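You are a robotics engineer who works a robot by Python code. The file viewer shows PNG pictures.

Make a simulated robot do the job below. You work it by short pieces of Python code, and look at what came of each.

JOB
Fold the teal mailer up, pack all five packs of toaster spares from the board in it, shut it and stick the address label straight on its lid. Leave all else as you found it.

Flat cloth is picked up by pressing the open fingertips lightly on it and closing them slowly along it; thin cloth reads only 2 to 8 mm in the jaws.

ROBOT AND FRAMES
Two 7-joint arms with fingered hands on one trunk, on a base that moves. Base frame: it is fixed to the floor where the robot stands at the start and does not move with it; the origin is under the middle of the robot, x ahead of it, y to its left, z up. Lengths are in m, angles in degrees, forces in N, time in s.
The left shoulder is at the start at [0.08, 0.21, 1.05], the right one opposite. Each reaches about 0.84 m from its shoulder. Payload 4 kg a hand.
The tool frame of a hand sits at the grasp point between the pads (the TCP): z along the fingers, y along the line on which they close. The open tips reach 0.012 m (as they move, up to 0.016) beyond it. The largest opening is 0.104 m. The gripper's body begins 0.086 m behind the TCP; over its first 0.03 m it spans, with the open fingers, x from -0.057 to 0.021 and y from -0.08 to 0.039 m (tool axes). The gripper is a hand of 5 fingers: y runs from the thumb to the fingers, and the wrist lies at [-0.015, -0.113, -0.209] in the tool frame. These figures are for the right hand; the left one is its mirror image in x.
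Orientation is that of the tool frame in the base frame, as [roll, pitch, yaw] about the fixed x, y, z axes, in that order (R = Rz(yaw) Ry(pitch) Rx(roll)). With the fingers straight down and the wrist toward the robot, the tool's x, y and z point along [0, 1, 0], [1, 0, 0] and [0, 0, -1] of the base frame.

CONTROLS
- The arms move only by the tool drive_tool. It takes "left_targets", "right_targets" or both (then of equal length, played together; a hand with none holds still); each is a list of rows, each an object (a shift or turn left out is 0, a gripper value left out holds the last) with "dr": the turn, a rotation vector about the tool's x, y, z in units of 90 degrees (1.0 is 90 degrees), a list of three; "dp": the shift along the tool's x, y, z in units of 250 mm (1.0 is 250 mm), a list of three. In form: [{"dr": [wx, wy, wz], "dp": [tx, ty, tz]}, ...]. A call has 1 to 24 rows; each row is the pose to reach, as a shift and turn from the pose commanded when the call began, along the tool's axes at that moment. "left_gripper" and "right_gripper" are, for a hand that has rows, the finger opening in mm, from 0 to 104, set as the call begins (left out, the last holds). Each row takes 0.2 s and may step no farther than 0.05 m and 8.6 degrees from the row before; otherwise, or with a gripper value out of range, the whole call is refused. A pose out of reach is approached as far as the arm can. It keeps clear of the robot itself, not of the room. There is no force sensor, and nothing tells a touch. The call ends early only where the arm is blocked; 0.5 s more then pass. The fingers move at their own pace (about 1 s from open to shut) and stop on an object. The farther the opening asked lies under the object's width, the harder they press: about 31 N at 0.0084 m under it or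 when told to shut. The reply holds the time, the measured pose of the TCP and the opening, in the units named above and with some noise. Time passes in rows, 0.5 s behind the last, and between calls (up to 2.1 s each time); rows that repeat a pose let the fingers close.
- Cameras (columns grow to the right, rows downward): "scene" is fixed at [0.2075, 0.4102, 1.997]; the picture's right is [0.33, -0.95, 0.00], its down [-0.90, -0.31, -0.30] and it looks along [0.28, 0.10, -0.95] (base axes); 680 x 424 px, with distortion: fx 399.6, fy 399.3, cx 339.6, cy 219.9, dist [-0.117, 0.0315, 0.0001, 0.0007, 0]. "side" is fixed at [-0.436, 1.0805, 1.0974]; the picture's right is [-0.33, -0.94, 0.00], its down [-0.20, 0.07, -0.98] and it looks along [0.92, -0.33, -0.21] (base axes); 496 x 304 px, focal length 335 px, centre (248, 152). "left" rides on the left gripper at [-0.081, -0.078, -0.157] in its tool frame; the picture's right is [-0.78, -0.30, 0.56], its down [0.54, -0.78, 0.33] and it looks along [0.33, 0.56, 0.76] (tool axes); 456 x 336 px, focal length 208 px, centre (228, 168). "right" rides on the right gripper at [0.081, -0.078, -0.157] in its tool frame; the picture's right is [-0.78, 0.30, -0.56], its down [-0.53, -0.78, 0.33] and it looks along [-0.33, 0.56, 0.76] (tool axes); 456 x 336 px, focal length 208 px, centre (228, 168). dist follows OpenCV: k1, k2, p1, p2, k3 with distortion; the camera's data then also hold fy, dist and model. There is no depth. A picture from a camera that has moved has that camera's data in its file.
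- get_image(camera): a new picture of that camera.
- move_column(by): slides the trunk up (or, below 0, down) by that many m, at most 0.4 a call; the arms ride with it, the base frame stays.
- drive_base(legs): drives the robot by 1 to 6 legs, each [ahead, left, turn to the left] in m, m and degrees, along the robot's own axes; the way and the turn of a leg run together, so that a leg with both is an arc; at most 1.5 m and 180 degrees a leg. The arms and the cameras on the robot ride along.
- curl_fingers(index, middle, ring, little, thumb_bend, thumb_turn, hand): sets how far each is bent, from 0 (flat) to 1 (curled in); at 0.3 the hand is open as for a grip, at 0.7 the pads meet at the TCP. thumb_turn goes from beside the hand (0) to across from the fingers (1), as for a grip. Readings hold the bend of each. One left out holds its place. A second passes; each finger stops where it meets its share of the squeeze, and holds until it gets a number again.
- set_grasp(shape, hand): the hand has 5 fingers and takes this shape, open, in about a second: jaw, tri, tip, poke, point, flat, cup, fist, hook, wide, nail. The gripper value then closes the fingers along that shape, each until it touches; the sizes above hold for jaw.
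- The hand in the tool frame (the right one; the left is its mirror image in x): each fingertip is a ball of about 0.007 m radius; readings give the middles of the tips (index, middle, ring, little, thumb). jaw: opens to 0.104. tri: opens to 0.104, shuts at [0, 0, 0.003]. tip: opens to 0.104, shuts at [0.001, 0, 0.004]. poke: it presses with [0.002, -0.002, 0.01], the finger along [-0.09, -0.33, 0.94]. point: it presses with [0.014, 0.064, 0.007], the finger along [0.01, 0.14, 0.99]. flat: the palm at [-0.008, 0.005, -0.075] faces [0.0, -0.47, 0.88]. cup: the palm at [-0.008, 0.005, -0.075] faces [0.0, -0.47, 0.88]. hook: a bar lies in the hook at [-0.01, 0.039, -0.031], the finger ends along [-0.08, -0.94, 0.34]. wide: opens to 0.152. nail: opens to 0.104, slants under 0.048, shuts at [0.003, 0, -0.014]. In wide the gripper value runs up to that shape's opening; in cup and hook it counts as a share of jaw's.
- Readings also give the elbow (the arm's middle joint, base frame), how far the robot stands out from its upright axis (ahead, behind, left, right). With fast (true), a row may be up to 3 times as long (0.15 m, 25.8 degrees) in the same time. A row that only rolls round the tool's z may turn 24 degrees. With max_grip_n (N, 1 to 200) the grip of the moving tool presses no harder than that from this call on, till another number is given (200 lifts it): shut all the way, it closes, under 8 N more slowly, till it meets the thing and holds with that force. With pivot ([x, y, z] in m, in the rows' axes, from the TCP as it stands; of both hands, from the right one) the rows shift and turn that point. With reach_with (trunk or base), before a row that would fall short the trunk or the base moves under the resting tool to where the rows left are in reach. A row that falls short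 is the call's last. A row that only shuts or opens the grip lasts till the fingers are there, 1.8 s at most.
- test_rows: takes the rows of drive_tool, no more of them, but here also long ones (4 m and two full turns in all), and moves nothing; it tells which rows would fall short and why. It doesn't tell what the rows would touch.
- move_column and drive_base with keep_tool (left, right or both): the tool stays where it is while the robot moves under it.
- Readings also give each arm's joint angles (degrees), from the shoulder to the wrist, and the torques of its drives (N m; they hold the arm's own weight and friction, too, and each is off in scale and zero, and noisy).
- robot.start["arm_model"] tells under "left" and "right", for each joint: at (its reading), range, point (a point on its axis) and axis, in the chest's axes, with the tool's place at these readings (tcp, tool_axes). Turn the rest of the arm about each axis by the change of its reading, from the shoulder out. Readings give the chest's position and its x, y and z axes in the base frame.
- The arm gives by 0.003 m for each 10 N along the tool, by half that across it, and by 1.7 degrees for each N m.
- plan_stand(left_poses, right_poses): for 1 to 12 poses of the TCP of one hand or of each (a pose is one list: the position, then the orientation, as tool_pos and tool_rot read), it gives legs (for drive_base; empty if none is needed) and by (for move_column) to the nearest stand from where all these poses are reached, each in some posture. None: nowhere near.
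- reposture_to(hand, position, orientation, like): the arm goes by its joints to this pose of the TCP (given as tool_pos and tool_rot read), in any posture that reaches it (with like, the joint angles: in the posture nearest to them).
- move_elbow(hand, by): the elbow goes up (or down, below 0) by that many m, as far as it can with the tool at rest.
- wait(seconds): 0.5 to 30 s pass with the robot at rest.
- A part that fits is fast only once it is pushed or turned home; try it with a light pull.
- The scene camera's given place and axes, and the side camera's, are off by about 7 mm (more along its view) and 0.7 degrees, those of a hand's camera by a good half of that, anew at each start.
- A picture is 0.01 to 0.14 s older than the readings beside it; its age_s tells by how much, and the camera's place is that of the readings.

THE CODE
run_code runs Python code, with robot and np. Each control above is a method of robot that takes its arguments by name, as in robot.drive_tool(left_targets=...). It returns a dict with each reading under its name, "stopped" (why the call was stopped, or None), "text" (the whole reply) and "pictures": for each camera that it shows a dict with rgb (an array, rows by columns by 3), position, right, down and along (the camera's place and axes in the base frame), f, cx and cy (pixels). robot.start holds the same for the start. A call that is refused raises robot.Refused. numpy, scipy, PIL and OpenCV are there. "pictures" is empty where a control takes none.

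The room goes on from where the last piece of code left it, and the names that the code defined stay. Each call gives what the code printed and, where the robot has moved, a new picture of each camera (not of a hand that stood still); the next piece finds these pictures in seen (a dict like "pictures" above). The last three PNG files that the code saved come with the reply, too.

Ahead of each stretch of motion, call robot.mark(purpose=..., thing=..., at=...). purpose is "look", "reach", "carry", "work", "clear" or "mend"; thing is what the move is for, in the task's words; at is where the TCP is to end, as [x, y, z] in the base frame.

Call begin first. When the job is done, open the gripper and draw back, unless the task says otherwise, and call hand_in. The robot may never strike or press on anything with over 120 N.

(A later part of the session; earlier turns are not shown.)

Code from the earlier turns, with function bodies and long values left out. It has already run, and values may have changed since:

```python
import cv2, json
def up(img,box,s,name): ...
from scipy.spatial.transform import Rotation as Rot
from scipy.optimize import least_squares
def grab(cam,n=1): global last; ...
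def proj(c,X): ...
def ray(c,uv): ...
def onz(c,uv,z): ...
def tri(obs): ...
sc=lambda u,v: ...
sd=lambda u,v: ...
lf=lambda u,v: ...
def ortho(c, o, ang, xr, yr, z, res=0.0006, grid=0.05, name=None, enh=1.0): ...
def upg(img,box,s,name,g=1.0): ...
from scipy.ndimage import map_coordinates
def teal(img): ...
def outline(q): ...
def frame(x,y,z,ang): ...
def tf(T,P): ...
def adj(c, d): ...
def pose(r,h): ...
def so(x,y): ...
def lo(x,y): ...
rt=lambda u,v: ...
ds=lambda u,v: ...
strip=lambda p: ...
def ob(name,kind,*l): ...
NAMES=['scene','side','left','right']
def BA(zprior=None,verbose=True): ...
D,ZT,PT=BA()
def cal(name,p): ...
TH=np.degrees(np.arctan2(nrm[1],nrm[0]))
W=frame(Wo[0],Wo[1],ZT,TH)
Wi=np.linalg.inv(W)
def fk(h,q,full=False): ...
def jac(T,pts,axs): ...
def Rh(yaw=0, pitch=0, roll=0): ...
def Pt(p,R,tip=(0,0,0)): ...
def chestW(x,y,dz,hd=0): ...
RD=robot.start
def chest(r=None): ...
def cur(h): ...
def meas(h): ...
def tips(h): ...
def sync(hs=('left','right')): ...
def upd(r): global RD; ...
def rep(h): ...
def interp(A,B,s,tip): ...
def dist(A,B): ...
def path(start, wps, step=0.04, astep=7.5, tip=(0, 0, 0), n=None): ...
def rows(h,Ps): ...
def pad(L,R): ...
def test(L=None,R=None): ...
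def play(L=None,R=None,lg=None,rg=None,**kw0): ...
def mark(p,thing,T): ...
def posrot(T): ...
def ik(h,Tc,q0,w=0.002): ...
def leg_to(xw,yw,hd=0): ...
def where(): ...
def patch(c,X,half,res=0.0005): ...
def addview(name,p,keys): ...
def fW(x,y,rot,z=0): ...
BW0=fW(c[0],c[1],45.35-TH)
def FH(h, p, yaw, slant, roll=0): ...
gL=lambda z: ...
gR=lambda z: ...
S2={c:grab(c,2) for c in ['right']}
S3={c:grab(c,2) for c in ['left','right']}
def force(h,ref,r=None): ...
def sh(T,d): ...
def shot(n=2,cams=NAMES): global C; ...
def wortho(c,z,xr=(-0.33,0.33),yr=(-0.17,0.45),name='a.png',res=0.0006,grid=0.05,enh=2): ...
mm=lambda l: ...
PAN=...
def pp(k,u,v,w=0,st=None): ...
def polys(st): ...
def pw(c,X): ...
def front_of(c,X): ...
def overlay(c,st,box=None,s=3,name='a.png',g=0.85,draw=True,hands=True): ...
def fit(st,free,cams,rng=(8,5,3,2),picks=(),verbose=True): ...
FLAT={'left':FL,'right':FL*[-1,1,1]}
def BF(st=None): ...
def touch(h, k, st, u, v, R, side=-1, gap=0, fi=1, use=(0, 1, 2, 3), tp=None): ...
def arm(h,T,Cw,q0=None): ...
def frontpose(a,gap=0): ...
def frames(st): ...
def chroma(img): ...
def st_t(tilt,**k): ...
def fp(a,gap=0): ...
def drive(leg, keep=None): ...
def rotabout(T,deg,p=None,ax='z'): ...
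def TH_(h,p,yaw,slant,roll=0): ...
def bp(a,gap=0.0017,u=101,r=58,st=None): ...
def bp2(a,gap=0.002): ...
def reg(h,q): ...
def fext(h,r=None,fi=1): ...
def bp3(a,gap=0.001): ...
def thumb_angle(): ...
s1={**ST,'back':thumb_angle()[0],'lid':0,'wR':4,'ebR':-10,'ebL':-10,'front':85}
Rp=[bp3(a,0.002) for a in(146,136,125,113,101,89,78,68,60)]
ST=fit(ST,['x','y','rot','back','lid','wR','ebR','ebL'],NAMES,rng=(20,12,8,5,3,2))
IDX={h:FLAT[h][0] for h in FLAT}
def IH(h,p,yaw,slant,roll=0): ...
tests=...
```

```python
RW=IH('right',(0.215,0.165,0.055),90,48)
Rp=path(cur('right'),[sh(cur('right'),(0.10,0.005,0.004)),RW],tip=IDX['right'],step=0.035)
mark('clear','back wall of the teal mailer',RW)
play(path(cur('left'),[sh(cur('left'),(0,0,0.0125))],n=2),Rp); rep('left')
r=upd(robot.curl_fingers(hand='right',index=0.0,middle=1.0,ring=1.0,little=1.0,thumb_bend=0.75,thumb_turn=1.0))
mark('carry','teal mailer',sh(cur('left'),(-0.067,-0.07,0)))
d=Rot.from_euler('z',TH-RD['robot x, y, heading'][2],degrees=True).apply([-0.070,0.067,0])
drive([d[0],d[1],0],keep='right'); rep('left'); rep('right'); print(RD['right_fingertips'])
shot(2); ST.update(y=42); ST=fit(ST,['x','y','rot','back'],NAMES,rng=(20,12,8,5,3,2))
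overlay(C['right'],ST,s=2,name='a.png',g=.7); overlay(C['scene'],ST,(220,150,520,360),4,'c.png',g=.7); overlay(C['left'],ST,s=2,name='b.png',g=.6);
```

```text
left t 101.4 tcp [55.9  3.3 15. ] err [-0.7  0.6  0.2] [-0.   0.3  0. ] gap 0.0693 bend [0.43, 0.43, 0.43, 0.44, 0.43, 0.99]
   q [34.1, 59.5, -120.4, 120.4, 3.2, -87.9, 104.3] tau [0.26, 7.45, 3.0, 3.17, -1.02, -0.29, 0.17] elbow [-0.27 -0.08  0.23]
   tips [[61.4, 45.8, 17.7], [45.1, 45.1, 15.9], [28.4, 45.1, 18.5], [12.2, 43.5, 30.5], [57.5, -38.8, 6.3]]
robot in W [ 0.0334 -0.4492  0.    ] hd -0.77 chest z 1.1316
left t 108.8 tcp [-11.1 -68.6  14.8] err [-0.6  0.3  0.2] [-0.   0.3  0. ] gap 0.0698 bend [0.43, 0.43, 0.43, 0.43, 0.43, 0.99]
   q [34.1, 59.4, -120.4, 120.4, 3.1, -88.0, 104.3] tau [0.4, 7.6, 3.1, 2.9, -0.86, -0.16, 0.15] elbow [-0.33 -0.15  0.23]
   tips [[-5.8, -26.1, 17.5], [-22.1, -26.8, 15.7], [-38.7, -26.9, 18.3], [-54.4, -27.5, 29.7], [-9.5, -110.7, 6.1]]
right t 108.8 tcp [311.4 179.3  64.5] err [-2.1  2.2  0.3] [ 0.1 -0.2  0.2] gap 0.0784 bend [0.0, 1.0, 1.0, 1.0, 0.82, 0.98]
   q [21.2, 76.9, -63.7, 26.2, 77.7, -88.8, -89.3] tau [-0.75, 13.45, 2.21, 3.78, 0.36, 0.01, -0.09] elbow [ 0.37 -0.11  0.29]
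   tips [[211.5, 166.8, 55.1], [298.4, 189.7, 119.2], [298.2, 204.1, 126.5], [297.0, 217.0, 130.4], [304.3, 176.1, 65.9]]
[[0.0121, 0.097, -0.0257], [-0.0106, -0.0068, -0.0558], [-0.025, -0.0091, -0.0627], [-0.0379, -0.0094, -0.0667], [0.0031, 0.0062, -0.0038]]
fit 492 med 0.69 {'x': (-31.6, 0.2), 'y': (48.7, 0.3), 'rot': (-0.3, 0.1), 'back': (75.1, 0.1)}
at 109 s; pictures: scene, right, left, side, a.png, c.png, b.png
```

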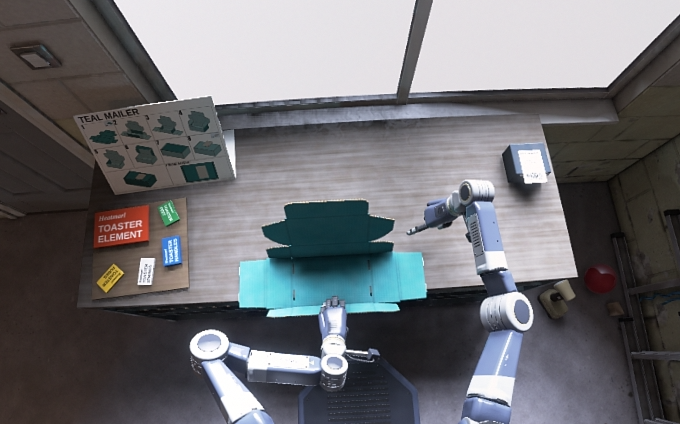

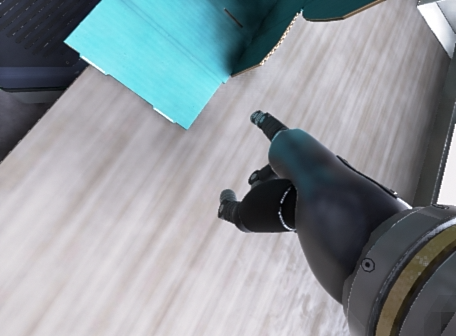

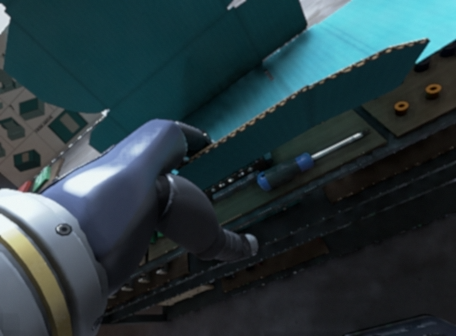

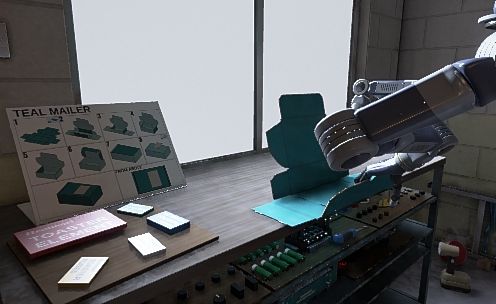

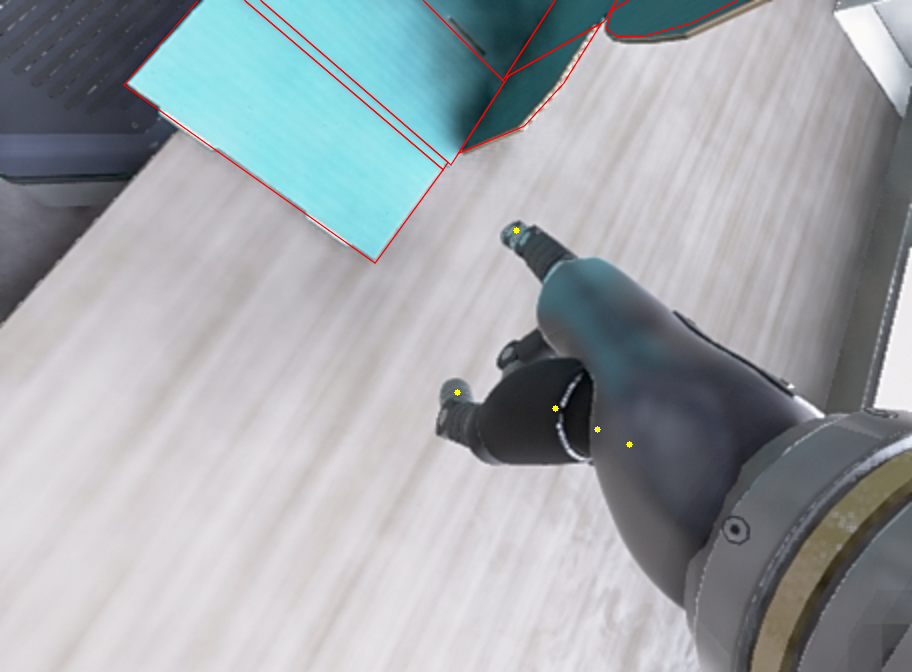

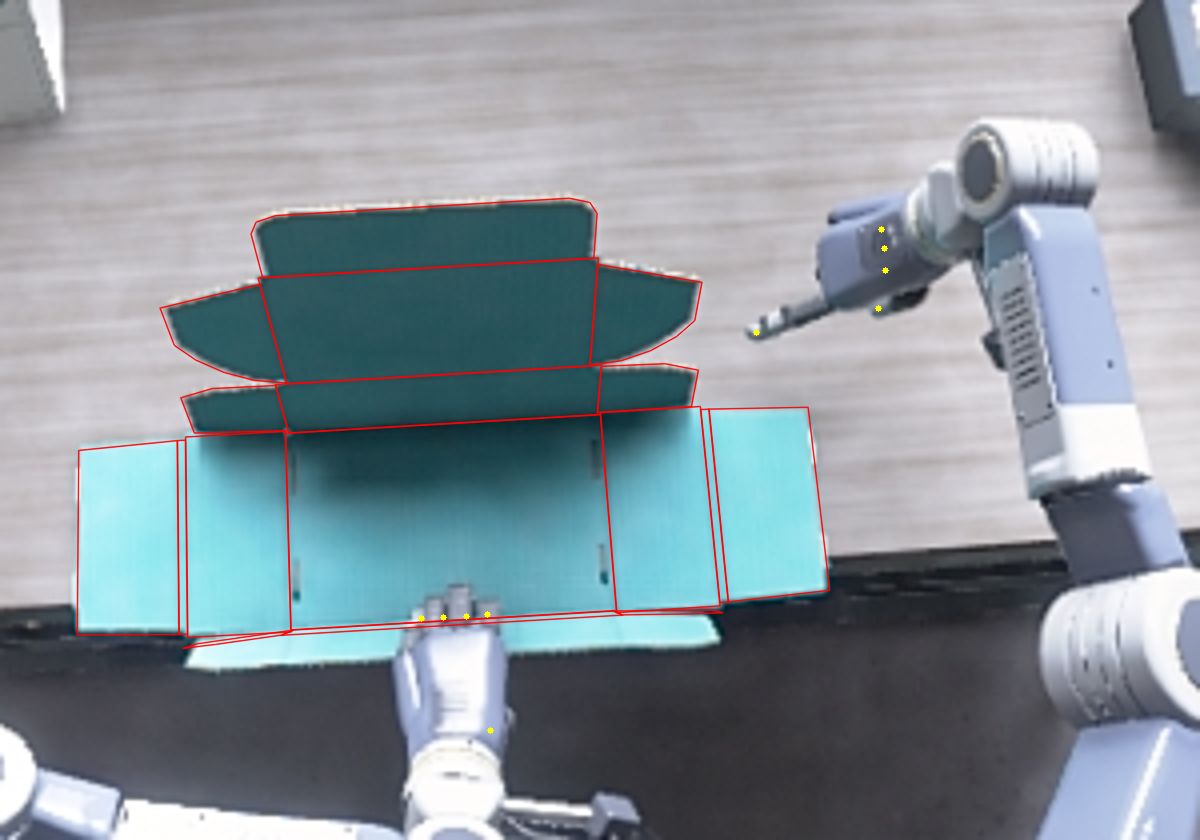

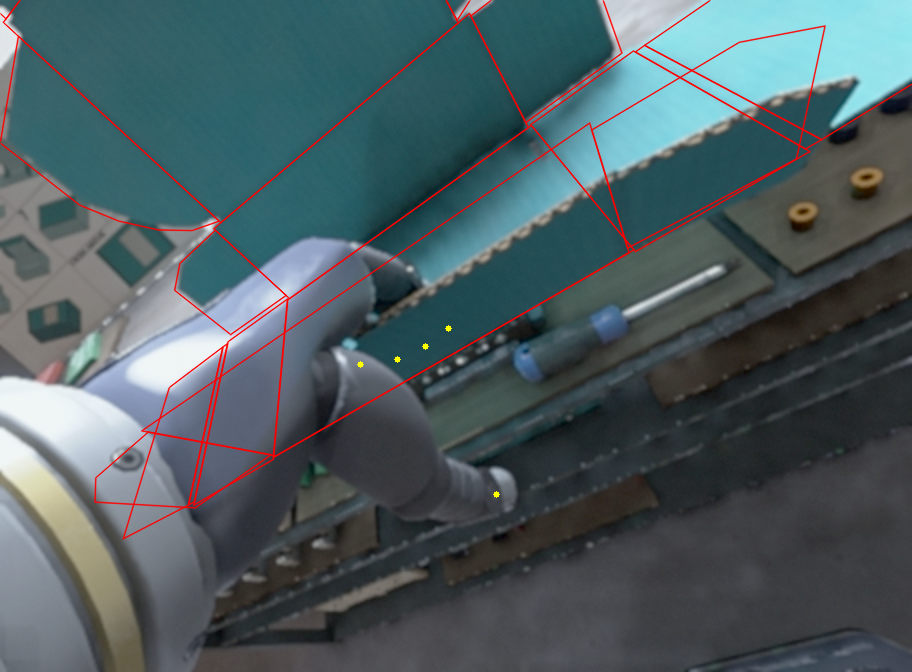

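```python
IX={'right':np.array([0.0121,0.097,-0.0257]),'left':np.array([-0.0121,0.097,-0.0257])}; FD=np.array([0,0.88,0.47])
def poke(h,k,st,u,v,yaw,slant,gap=0,side=-1,roll=0):
    R=Rh(st['rot']+yaw,28-slant,roll); F=frames(st)[k]; n=F[:3,2]*side; c=max(0,-(R@FD)@n)
    return Pt(tf(F,[u/1000,v/1000,0])[0]+n*(0.0085+0.0035*c+gap),R,IX[h])
def ear(h,k,phi,gap=0,d=50,hh=30,wall=None):
    s=1 if h=='right' else -1; back=k[1]=='b'; wn='back' if back else 'front'
    w=wall if wall is not None else ST[wn]+11*np.cos(np.radians(phi))*min(1,max(phi,0)/15)
    yaw=np.interp(phi,[0,70,150],[92,88,62] if back else [48,62,100])
    return poke(h,k,{**ST,k:phi,wn:w},s*(120.5+d),(76+hh)*(1 if back else -1),s*yaw,46,gap)
HL=BF()@Pt((-0.035,-0.053,0.0025),Rh(0,0,-5))
Lp=path(cur('left'),[BF()@Pt((0.010,-0.085,0.024),Rh(0,3,-5)),sh(HL,(0,0,0.019)),(sh(HL,(0,0,0.0065)),0.006)],step=0.02)
E0=ear('right','ebR',0,0.016)
Rp=path(cur('right'),[E0],n=len(Lp),tip=IX['right'])
mark('reach','right back ear of the teal mailer',E0)
play(Lp,Rp); rep('left'); rep('right'); print(fext('left'))
shot(2); ST['front']=88; ST=fit(ST,['x','y','rot','back'],['scene','right','side'],rng=(8,5,3,2))
overlay(C['right'],ST,s=2,name='a.png',g=.7); overlay(C['side'],ST,(210,60,440,240),5,'c.png',g=.7); overlay(C['left'],ST,s=2,name='b.png',g=.6);
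```

```text
left t 110.7 tcp [-65.9  -2.7  14.7] err [1.  1.4 5.7] [ 0.8  0.3 -0.1] gap 0.0692 bend [0.43, 0.44, 0.43, 0.43, 0.43, 0.99]
   q [46.0, 69.5, -113.4, 113.1, 22.9, -67.7, 88.3] tau [0.07, 6.45, 0.39, 0.36, 0.52, -0.38, 0.17] elbow [-0.39 -0.18  0.27]
   tips [[-59.4, 39.7, 12.1], [-76.3, 38.5, 11.2], [-92.4, 39.8, 12.9], [-108.0, 41.0, 24.3], [-65.4, -45.6, 11.4]]
right t 110.7 tcp [238.9 170.   28. ] err [-0.4 -0.2 -0.5] [ 0.  -0.4  0. ] gap 0.0784 bend [0.0, 1.0, 1.0, 1.0, 0.82, 0.98]
   q [16.6, 71.8, -62.9, 30.9, 76.3, -84.8, -83.4] tau [-0.92, 12.55, 2.68, 4.06, 0.46, 0.01, -0.14] elbow [ 0.34 -0.11  0.27]
   tips [[139.2, 154.9, 21.8], [227.4, 180.3, 83.1], [227.0, 194.7, 90.4], [225.6, 207.5, 94.3], [231.9, 166.7, 29.7]]
[ 0.9 -0.7 10.3]
fit 392 med 0.42 {'x': (-50.3, 0.2), 'y': (60.9, 0.3), 'rot': (-6.8, 0.1), 'back': (72.2, 0.1)}
at 111 s; pictures: scene, right, left, side, a.png, c.png, b.png
```

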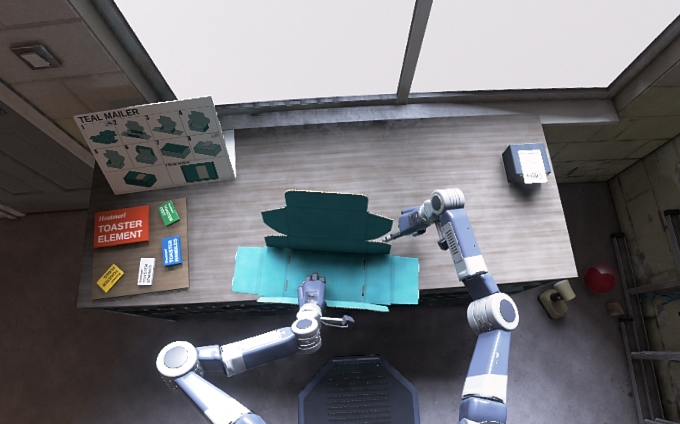

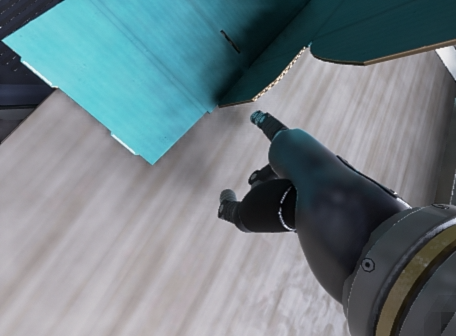

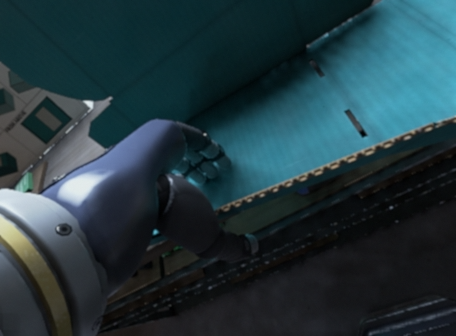

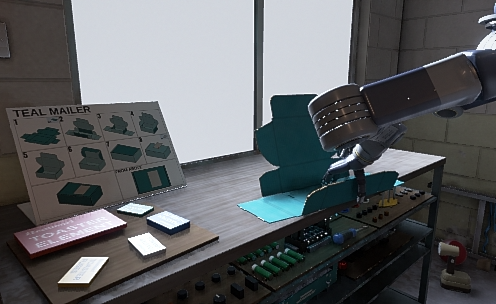

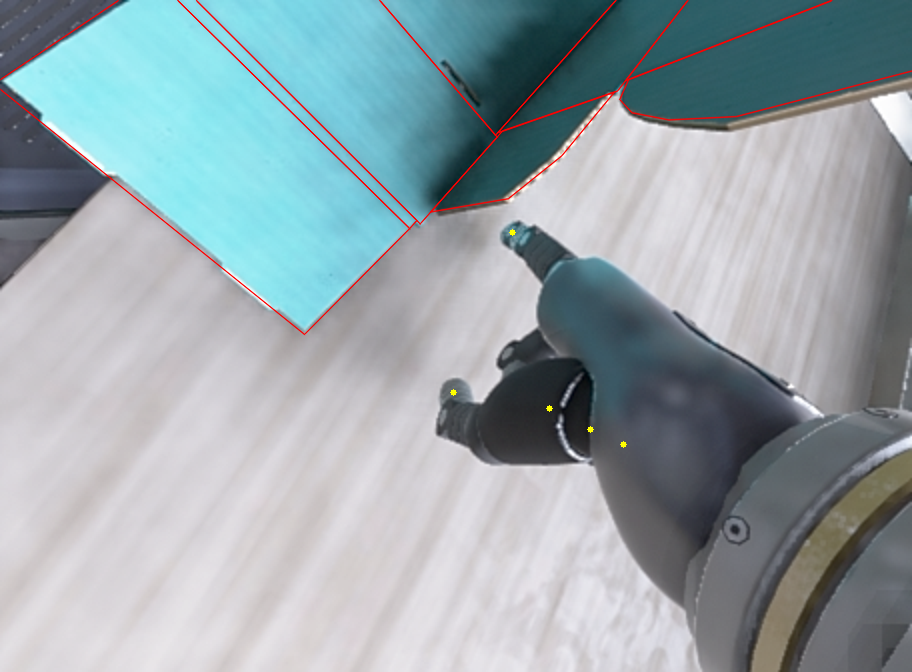

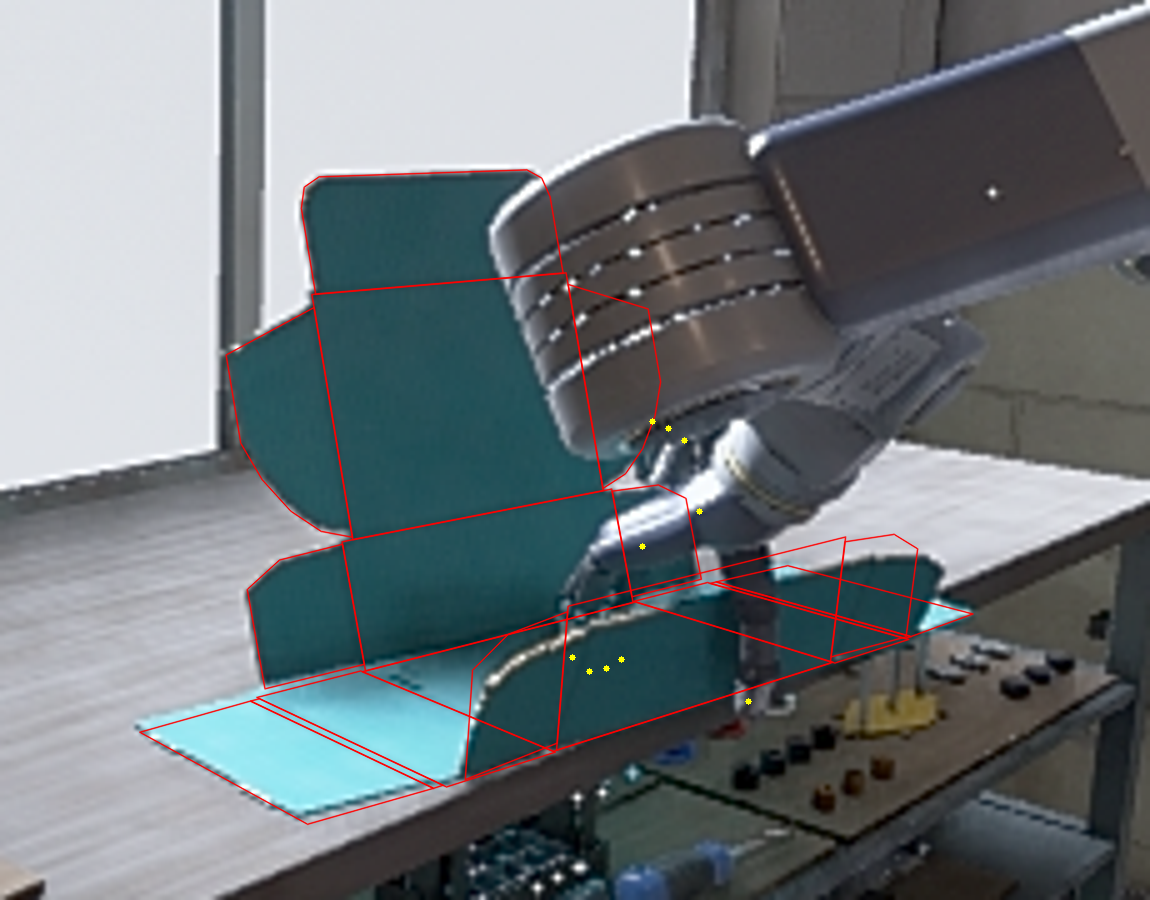

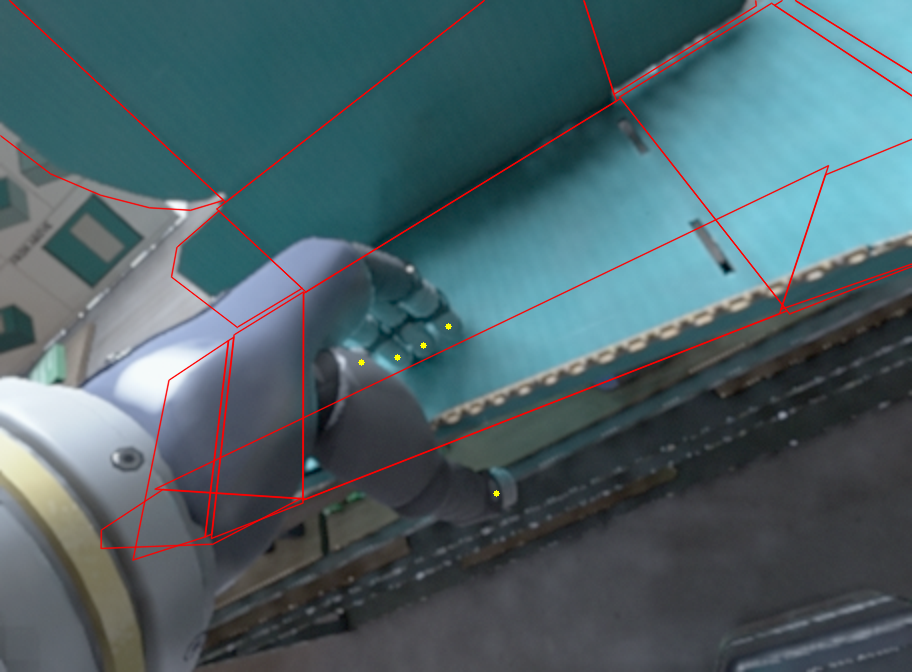

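```python
def bortho(p,name,xr,yr,nm):
    return ortho(cal(name,p),tf(W,BW0[:3,3])[0],45.35,xr,yr,ZT+0.0015,res=0.0002,grid=0.01,name=nm,enh=1.5)
bortho(S3['left'],'left',(-0.30,-0.08),(-0.165,-0.01),'a.png')
bortho(S2['right'],'right',(0.08,0.30),(-0.165,-0.01),'b.png');
```

```text
at 111 s; pictures: a.png, b.png
```

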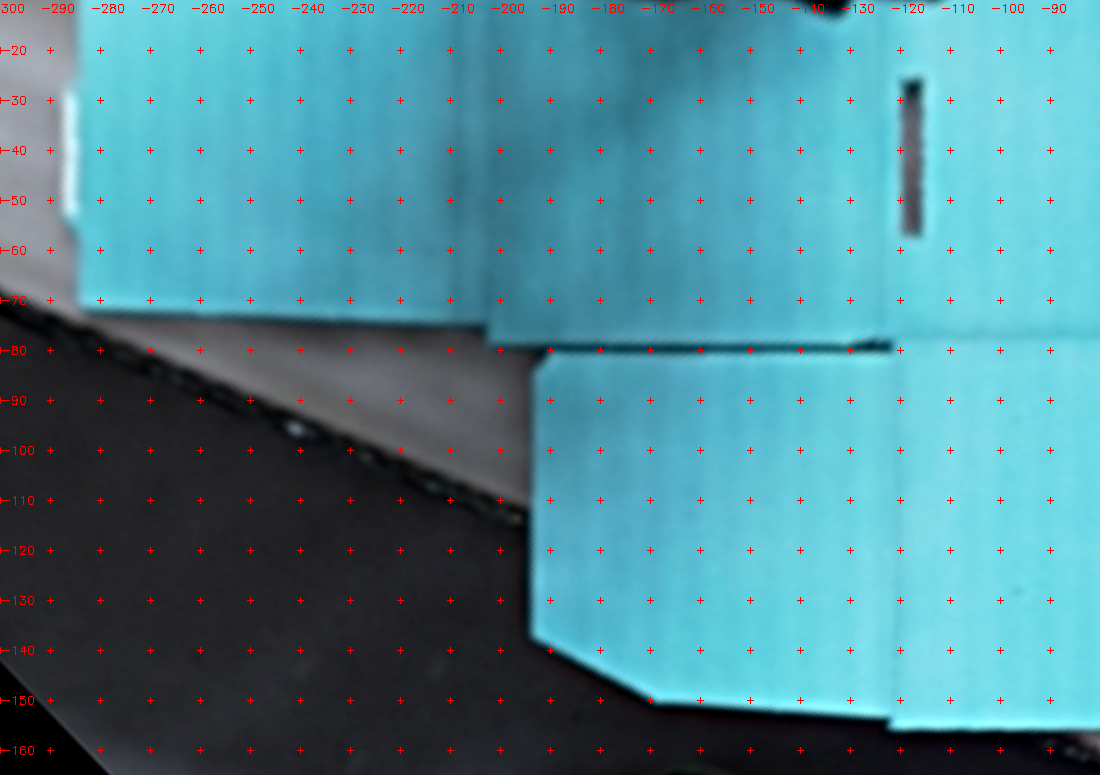

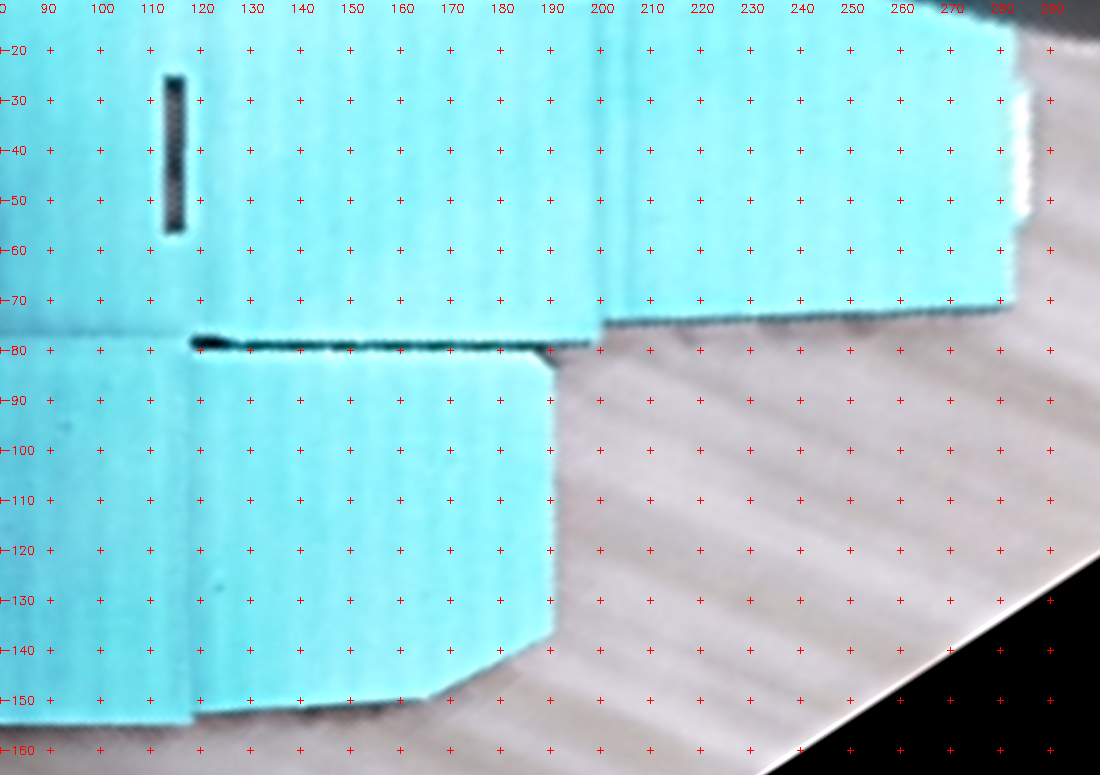

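```python
PAN['base']=(None,None,mm([(-123,-76.7),(123,-76.7),(123,76.7),(-123,76.7)]))
PAN['front']=('base',((0,-76.7),(0,-1)),mm([(-120.2,-76.7),(-120.2,-155.3),(120.2,-155.3),(120.2,-76.7)]))
PAN['back']=('base',((0,76.7),(0,1)),mm([(-120.2,76.7),(120.2,76.7),(120.2,154.8),(-120.2,154.8)]))
for s,n in((-1,'L'),(1,'R')):
    m=np.array([s,1]); e=mm([(120.2,79.8),(188.5,79.8),(192.3,83.5),(192.3,137),(167.5,149.8),(120.2,152.7)])
    PAN['ef'+n]=('front',((s*120.2,0),(s,0)),e*m*[1,-1]); PAN['eb'+n]=('back',((s*120.2,0),(s,0)),e*m)
    PAN['o'+n]=('base',((s*123,0),(s,0)),mm([(123,-78.3),(201.5,-78.3),(201.5,78.3),(123,78.3)])*m)
    PAN['s'+n]=('o'+n,((s*201.5,0),(s,0)),mm([(201.5,-74.7),(207.5,-74.7),(207.5,74.7),(201.5,74.7)])*m)
    PAN['i'+n]=('s'+n,((s*207.5,0),(s,0)),mm([(207.5,-74.7),(284.2,-71.5),(284.2,71.5),(207.5,74.7)])*m)
def hinged(k,a,b):
    for kk,(par,hg,_) in PAN.items():
        if par and (kk==k or par==k):
            p=np.array(hg[0])/1000; d=np.array(hg[1])
            if abs((a-p)@d)<0.0012 and abs((b-p)@d)<0.0012: return True
    return False
def fit(st,free,cams,rng=(8,5,3,2),picks=(),verbose=True,skip=()):
    st=dict(st); ch={n:chroma(C[n]['rgb']) for n in cams}
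    for R_ in rng:
        PL=polys(st); F=frames(st); data=[]
        for n in cams:
            c=C[n]; h,w=ch[n].shape; mask=np.zeros((h*2,w*2),np.uint8); cp=tf(Wi,c['position'])[0]
            ok={k:front_of(c,P) for k,P in PL.items()}
            for k,P in PL.items():
                if ok[k]: cv2.fillPoly(mask,[((pw(c,P)*2-.5)*16).astype(np.int32)],1,8,4)
            Fi={k:np.linalg.inv(F[k]) for k in F}; cl={k:tf(Fi[k],cp)[0] for k in F}; ct={k:(PAN[k][2]*1000).astype(np.float32) for k in F}
            for k,P in PL.items():
                if not ok[k] or k in skip: continue
                poly=PAN[k][2]; cq=pw(c,P.mean(0))[0]; face=0.0011*np.sign(cl[k][2])
                for i in range(len(P)):
                    a,b=poly[i],poly[(i+1)%len(P)]; m=max(1,int(np.linalg.norm(b-a)/0.008)); t=(np.arange(m)+.5)/m; hg=hinged(k,a,b)
                    loc=np.c_[a+(b-a)*t[:,None],np.zeros(m)]; Xs=tf(F[k],loc); q=pw(c,Xs); e=pw(c,P[(i+1)%len(P)])[0]-pw(c,P[i])[0]
                    if np.linalg.norm(e)<1: continue
                    nr=np.array([e[1],-e[0]])/np.linalg.norm(e); nr*=np.sign(nr@(q.mean(0)-cq)+1e-9); vis=np.ones(m,bool)
                    for k2 in F:
                        if k2==k: continue
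                        L=tf(Fi[k2],Xs); cr=(L[:,2]*cl[k2][2]<0)&(np.abs(L[:,2])>0.002)
                        for j in np.where(cr&vis)[0]:
                            x=L[j]+(cl[k2]-L[j])*L[j,2]/(L[j,2]-cl[k2][2])
                            if cv2.pointPolygonTest(ct[k2],(float(x[0]*1000),float(x[1]*1000)),False)>0: vis[j]=False
                    for l,x in zip(loc[vis],q[vis]):
                        if not(R_+4<x[0]<w-R_-4 and R_+4<x[1]<h-R_-4): continue
                        over=any(mask[int((x+nr*d)[1]*2),int((x+nr*d)[0]*2)] for d in(1.5,3))
                        ds=np.arange(-R_-3,R_+3.01,.25); v=map_coordinates(ch[n],[x[1]-.5+nr[1]*ds,x[0]-.5+nr[0]*ds],order=1)
                        if not over:
                            v=v[8:-8]; ds=ds[8:-8]; g=v[:-8]-v[8:]; j=(g-0.02*np.abs(ds[4:-4])).argmax()
                            if g[j]>0.4 and 0<j<len(g)-1:
                                d=ds[j]+0.25*np.clip((v[j:j+9]-v[j+8])/(v[j]-v[j+8]),0,1).sum()-0.125
                                data.append((n,k,l+[0,0,face],x+nr*d,nr))
                        elif not hg and n in('left','right'):
                            g=np.minimum(v[:-24],v[24:])-v[12:-12]; j=(g-0.01*np.abs(ds[12:-12])).argmax()
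                            if g[j]>0.35:
                                ww=np.clip(min(v[j],v[j+24])-v[j:j+25],0,None); data.append((n,k,l,x+nr*(ww@ds[j:j+25]/ww.sum()),nr))
        grp={}
        for n,k,l,x,nr in data: grp.setdefault((n,k),[]).append((l,x,nr))
        grp={g:[np.array(z) for z in zip(*v)] for g,v in grp.items()}; x0=np.array([st[k] for k in free])
        def f(x):
            s2={**st,**dict(zip(free,x))}; F=frames(s2); r=[(x-x0)*0.05]
            for (n,k),(l,q,nr) in grp.items(): r.append(((pw(C[n],tf(F[k],l))-q)*nr).sum(1))
            for n,k,uv,px in picks: r.append(3*(pw(C[n],tf(F[k],[uv[0]/1000,uv[1]/1000,0]))[0]-px))
            return np.concatenate(r)
        o=least_squares(f,x0,loss='cauchy',f_scale=max(0.7,R_/3)); st.update(zip(free,map(float,o.x)))
    if verbose:
        sd_=np.sqrt(np.diag(np.linalg.inv(o.jac.T@o.jac+1e-9*np.eye(len(free)))))*0.6
        print('fit',len(data),'med',round(float(np.median(np.abs(o.fun))),2),{k:(round(st[k],1),round(float(e),1)) for k,e in zip(free,sd_)})
    return st
ST['front']=73
s1=fit(ST,['x','y','rot','back','front','lid','tilt','z'],NAMES)
ST=fit(ST,['x','y','rot','back','front','lid','efR','ebR'],NAMES)
overlay(C['right'],ST,s=2,name='a.png',g=.7); overlay(C['side'],ST,(210,60,440,240),5,'c.png',g=.7); overlay(C['left'],ST,s=2,name='b.png',g=.6);
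```

```text
fit 558 med 0.52 {'x': (-49.5, 0.1), 'y': (64.8, 0.2), 'rot': (-7.6, 0.0), 'back': (70.7, 0.4), 'front': (70.1, 0.4), 'lid': (3.5, 0.5), 'tilt': (0.8, 0.1), 'z': (-1.8, 0.2)}
fit 546 med 0.58 {'x': (-49.3, 0.1), 'y': (63.9, 0.2), 'rot': (-7.4, 0.0), 'back': (70.6, 0.3), 'front': (69.3, 0.3), 'lid': (4.6, 0.5), 'efR': (-6.5, 0.8), 'ebR': (1.2, 0.4)}
at 111 s; pictures: a.png, c.png, b.png
```

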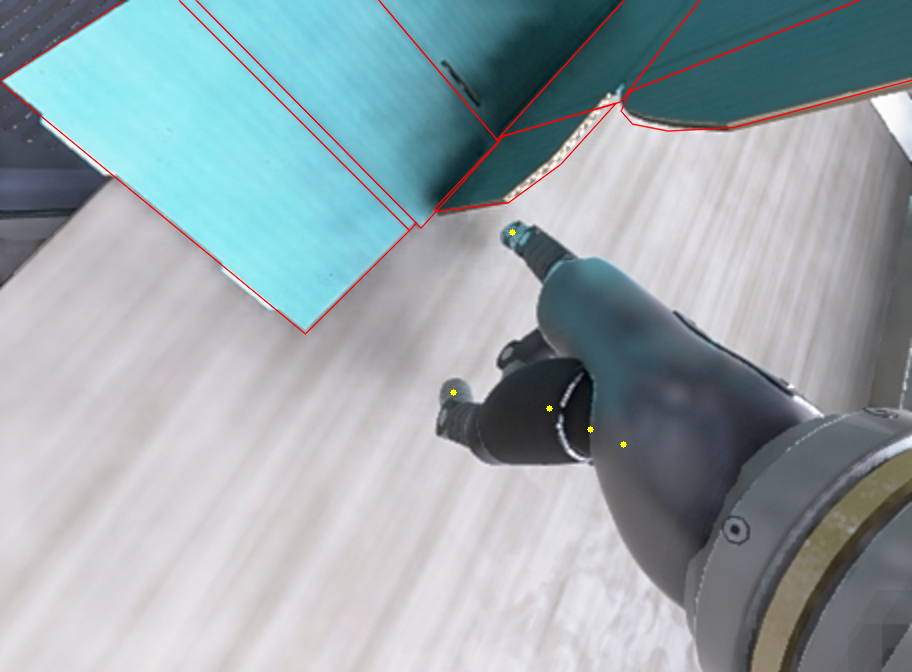

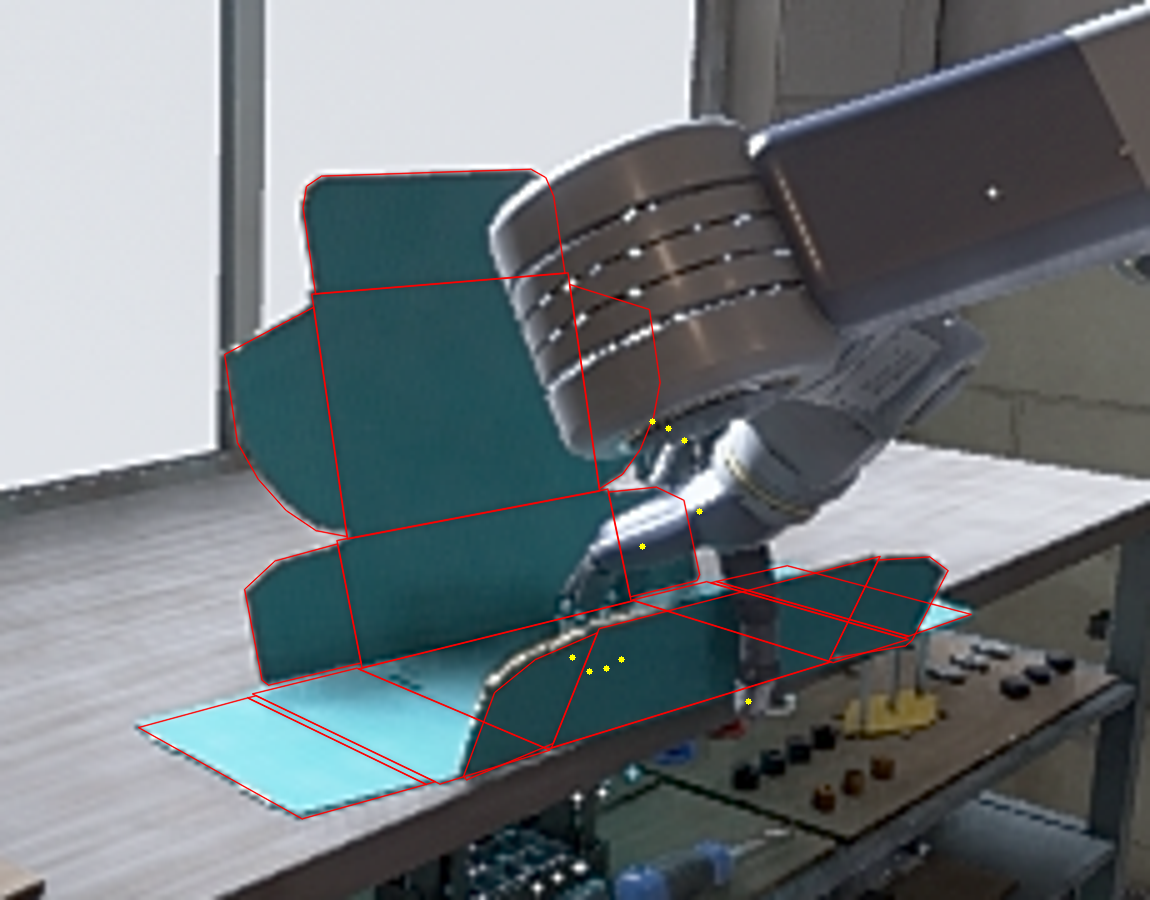

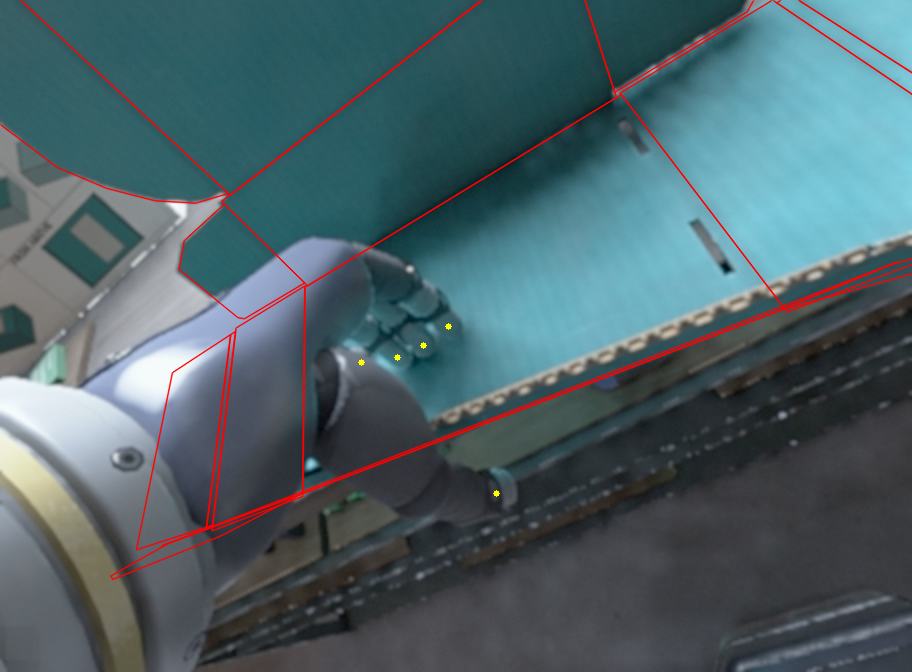

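```python
ST.update(x=-49.7,y=62.6,rot=-7.2,front=75,back=73,lid=2,efR=-4,ebR=0)
Rp=path(cur('right'),[ear('right','ebR',0,0.004)],step=0.02,tip=IX['right'])+[ear('right','ebR',a) for a in np.linspace(12,140,12)]
test(None,Rp)
mark('work','right back ear of the teal mailer',Rp[-1])
play(path(cur('left'),[sh(cur('left'),(0,0,-0.002))],n=1),Rp); rep('right'); print(fext('left'),fext('right',fi=0))
shot(2); s1=fit({**ST,'ebR':135,'back':68},['back','ebR','lid'],NAMES,rng=(12,8,5,3,2),skip=('front','efL','efR'))
print(tf(np.linalg.inv(frames(s1)['ebR']),tips('right'))[0]*1000)
overlay(C['right'],s1,s=2,name='a.png',g=.7); overlay(C['scene'],s1,(220,150,520,360),4,'c.png',g=.7); overlay(C['left'],s1,s=2,name='b.png',g=.6);
```

```text
every row is in reach
right fingertips at the last pose, as now bent (base frame): [[0.464, 0.465, 0.802], [0.471, 0.374, 0.865], [0.486, 0.371, 0.872], [0.5, 0.37, 0.876], [0.458, 0.372, 0.811]]
right t 114.7 tcp [135.9  62.7  49.5] err [-0.7  2.3 -0.4] [-0.1  0.1  0.5] gap 0.0869 bend [0.0, 1.0, 1.0, 1.0, 0.82, 0.98]
   q [27.8, 58.7, -68.4, 79.5, 60.2, -84.2, -17.5] tau [-0.72, 9.67, 4.24, 4.75, 0.12, 0.5, -0.11] elbow [ 0.38 -0.16  0.21]
   tips [[36.3, 105.4, 50.4], [132.3, 77.5, 104.7], [139.8, 89.7, 111.9], [145.8, 101.2, 115.8], [128.2, 63.8, 51.2]]
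[-0.2 -4.5 16.1] [ 0.8  1.3 -1.2]
fit 449 med 0.58 {'back': (54.5, 0.4), 'ebR': (128.6, 0.4), 'lid': (8.1, 0.7)}
[183.026  103.8604   1.3895]
at 115 s; pictures: scene, right, side, a.png, c.png, b.png
```

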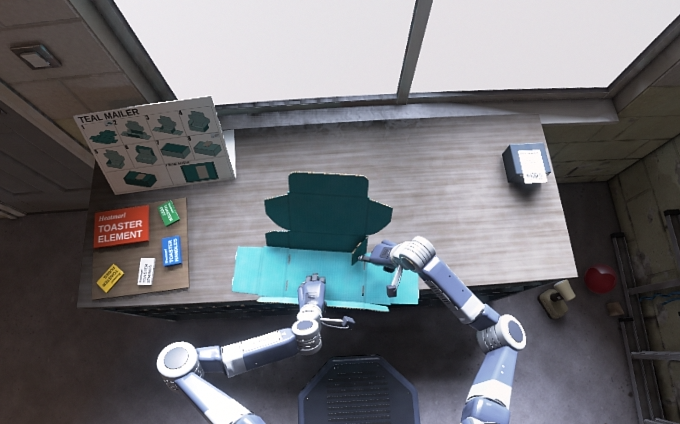

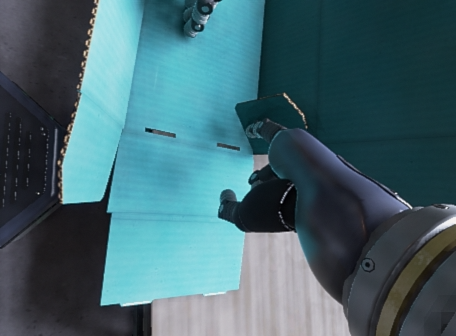

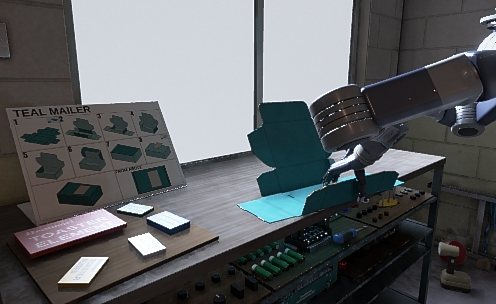

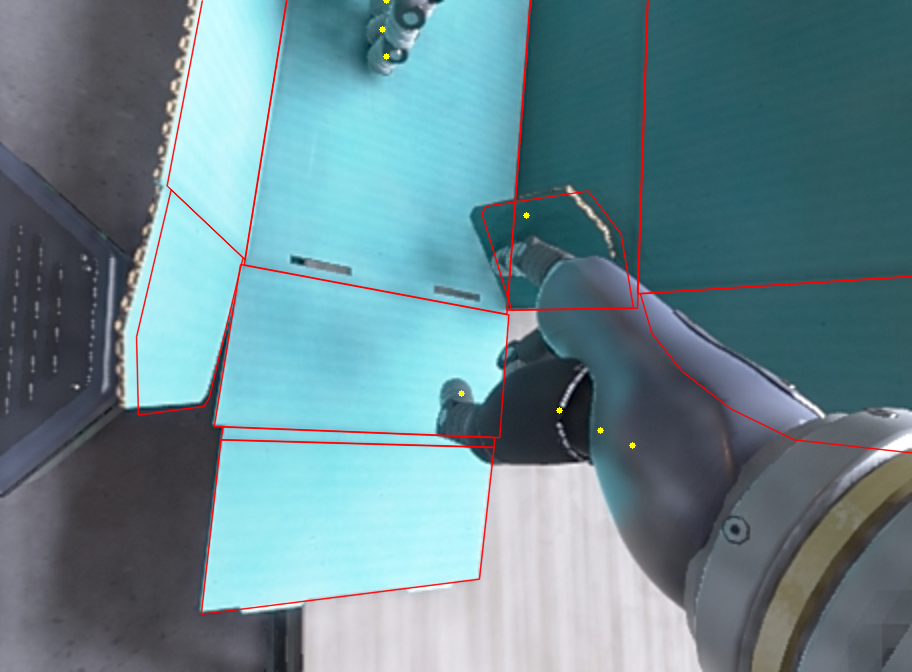

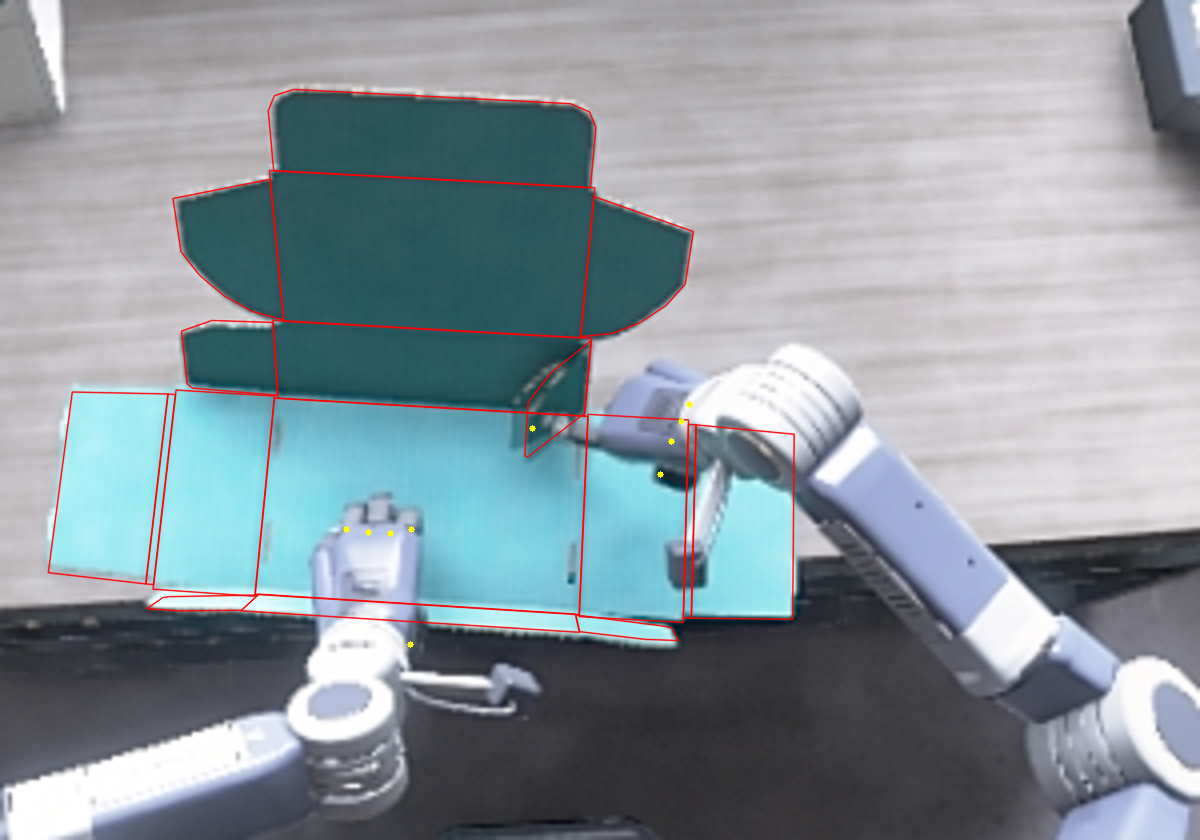

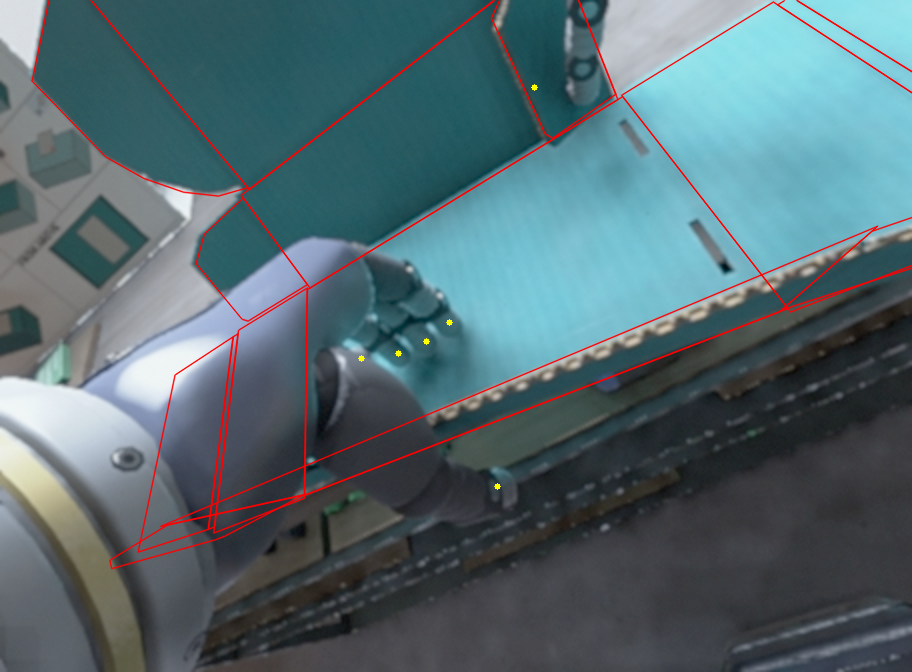

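```python
Rp=[ear('right','ebR',a,0.003) for a in (126,110,94,78,62,48)]
mark('clear','right back ear of the teal mailer',Rp[-1])
play(None,Rp); rep('right'); print(RD['right_fingertips'][0])
shot(2); ST['front']=70; ST=fit({**ST,'ebR':68,'back':70},['x','y','rot','back','ebR','lid','front'],NAMES,rng=(12,8,5,3,2))
print(tf(np.linalg.inv(frames(ST)['ebR']),tips('right'))[0]*1000)
overlay(C['right'],ST,s=2,name='a.png',g=.7); overlay(C['scene'],ST,(220,150,520,360),4,'c.png',g=.7); overlay(C['left'],ST,s=2,name='b.png',g=.6);
```

```text
right t 117.0 tcp [219.6  94.8  38.7] err [-0.5  1.6 -0.8] [ 0.1 -0.1  0.5] gap 0.0777 bend [0.0, 1.0, 1.0, 1.0, 0.82, 0.98]
   q [31.9, 62.6, -67.3, 65.1, 71.4, -86.4, -57.3] tau [-0.52, 10.59, 4.1, 5.29, 0.33, 0.14, -0.09] elbow [ 0.4  -0.16  0.23]
   tips [[120.2, 96.2, 31.5], [210.2, 106.6, 93.9], [212.1, 120.9, 101.2], [212.9, 133.8, 105.1], [212.2, 92.6, 40.4]]
[0.0115, 0.0961, -0.0238]
fit 600 med 0.53 {'x': (-49.9, 0.1), 'y': (63.5, 0.1), 'rot': (-7.7, 0.0), 'back': (59.1, 0.4), 'ebR': (73.8, 0.3), 'lid': (1.4, 0.6), 'front': (69.5, 0.4)}
[165.666   92.2914 -32.6526]
at 117 s; pictures: scene, right, side, a.png, c.png, b.png
```

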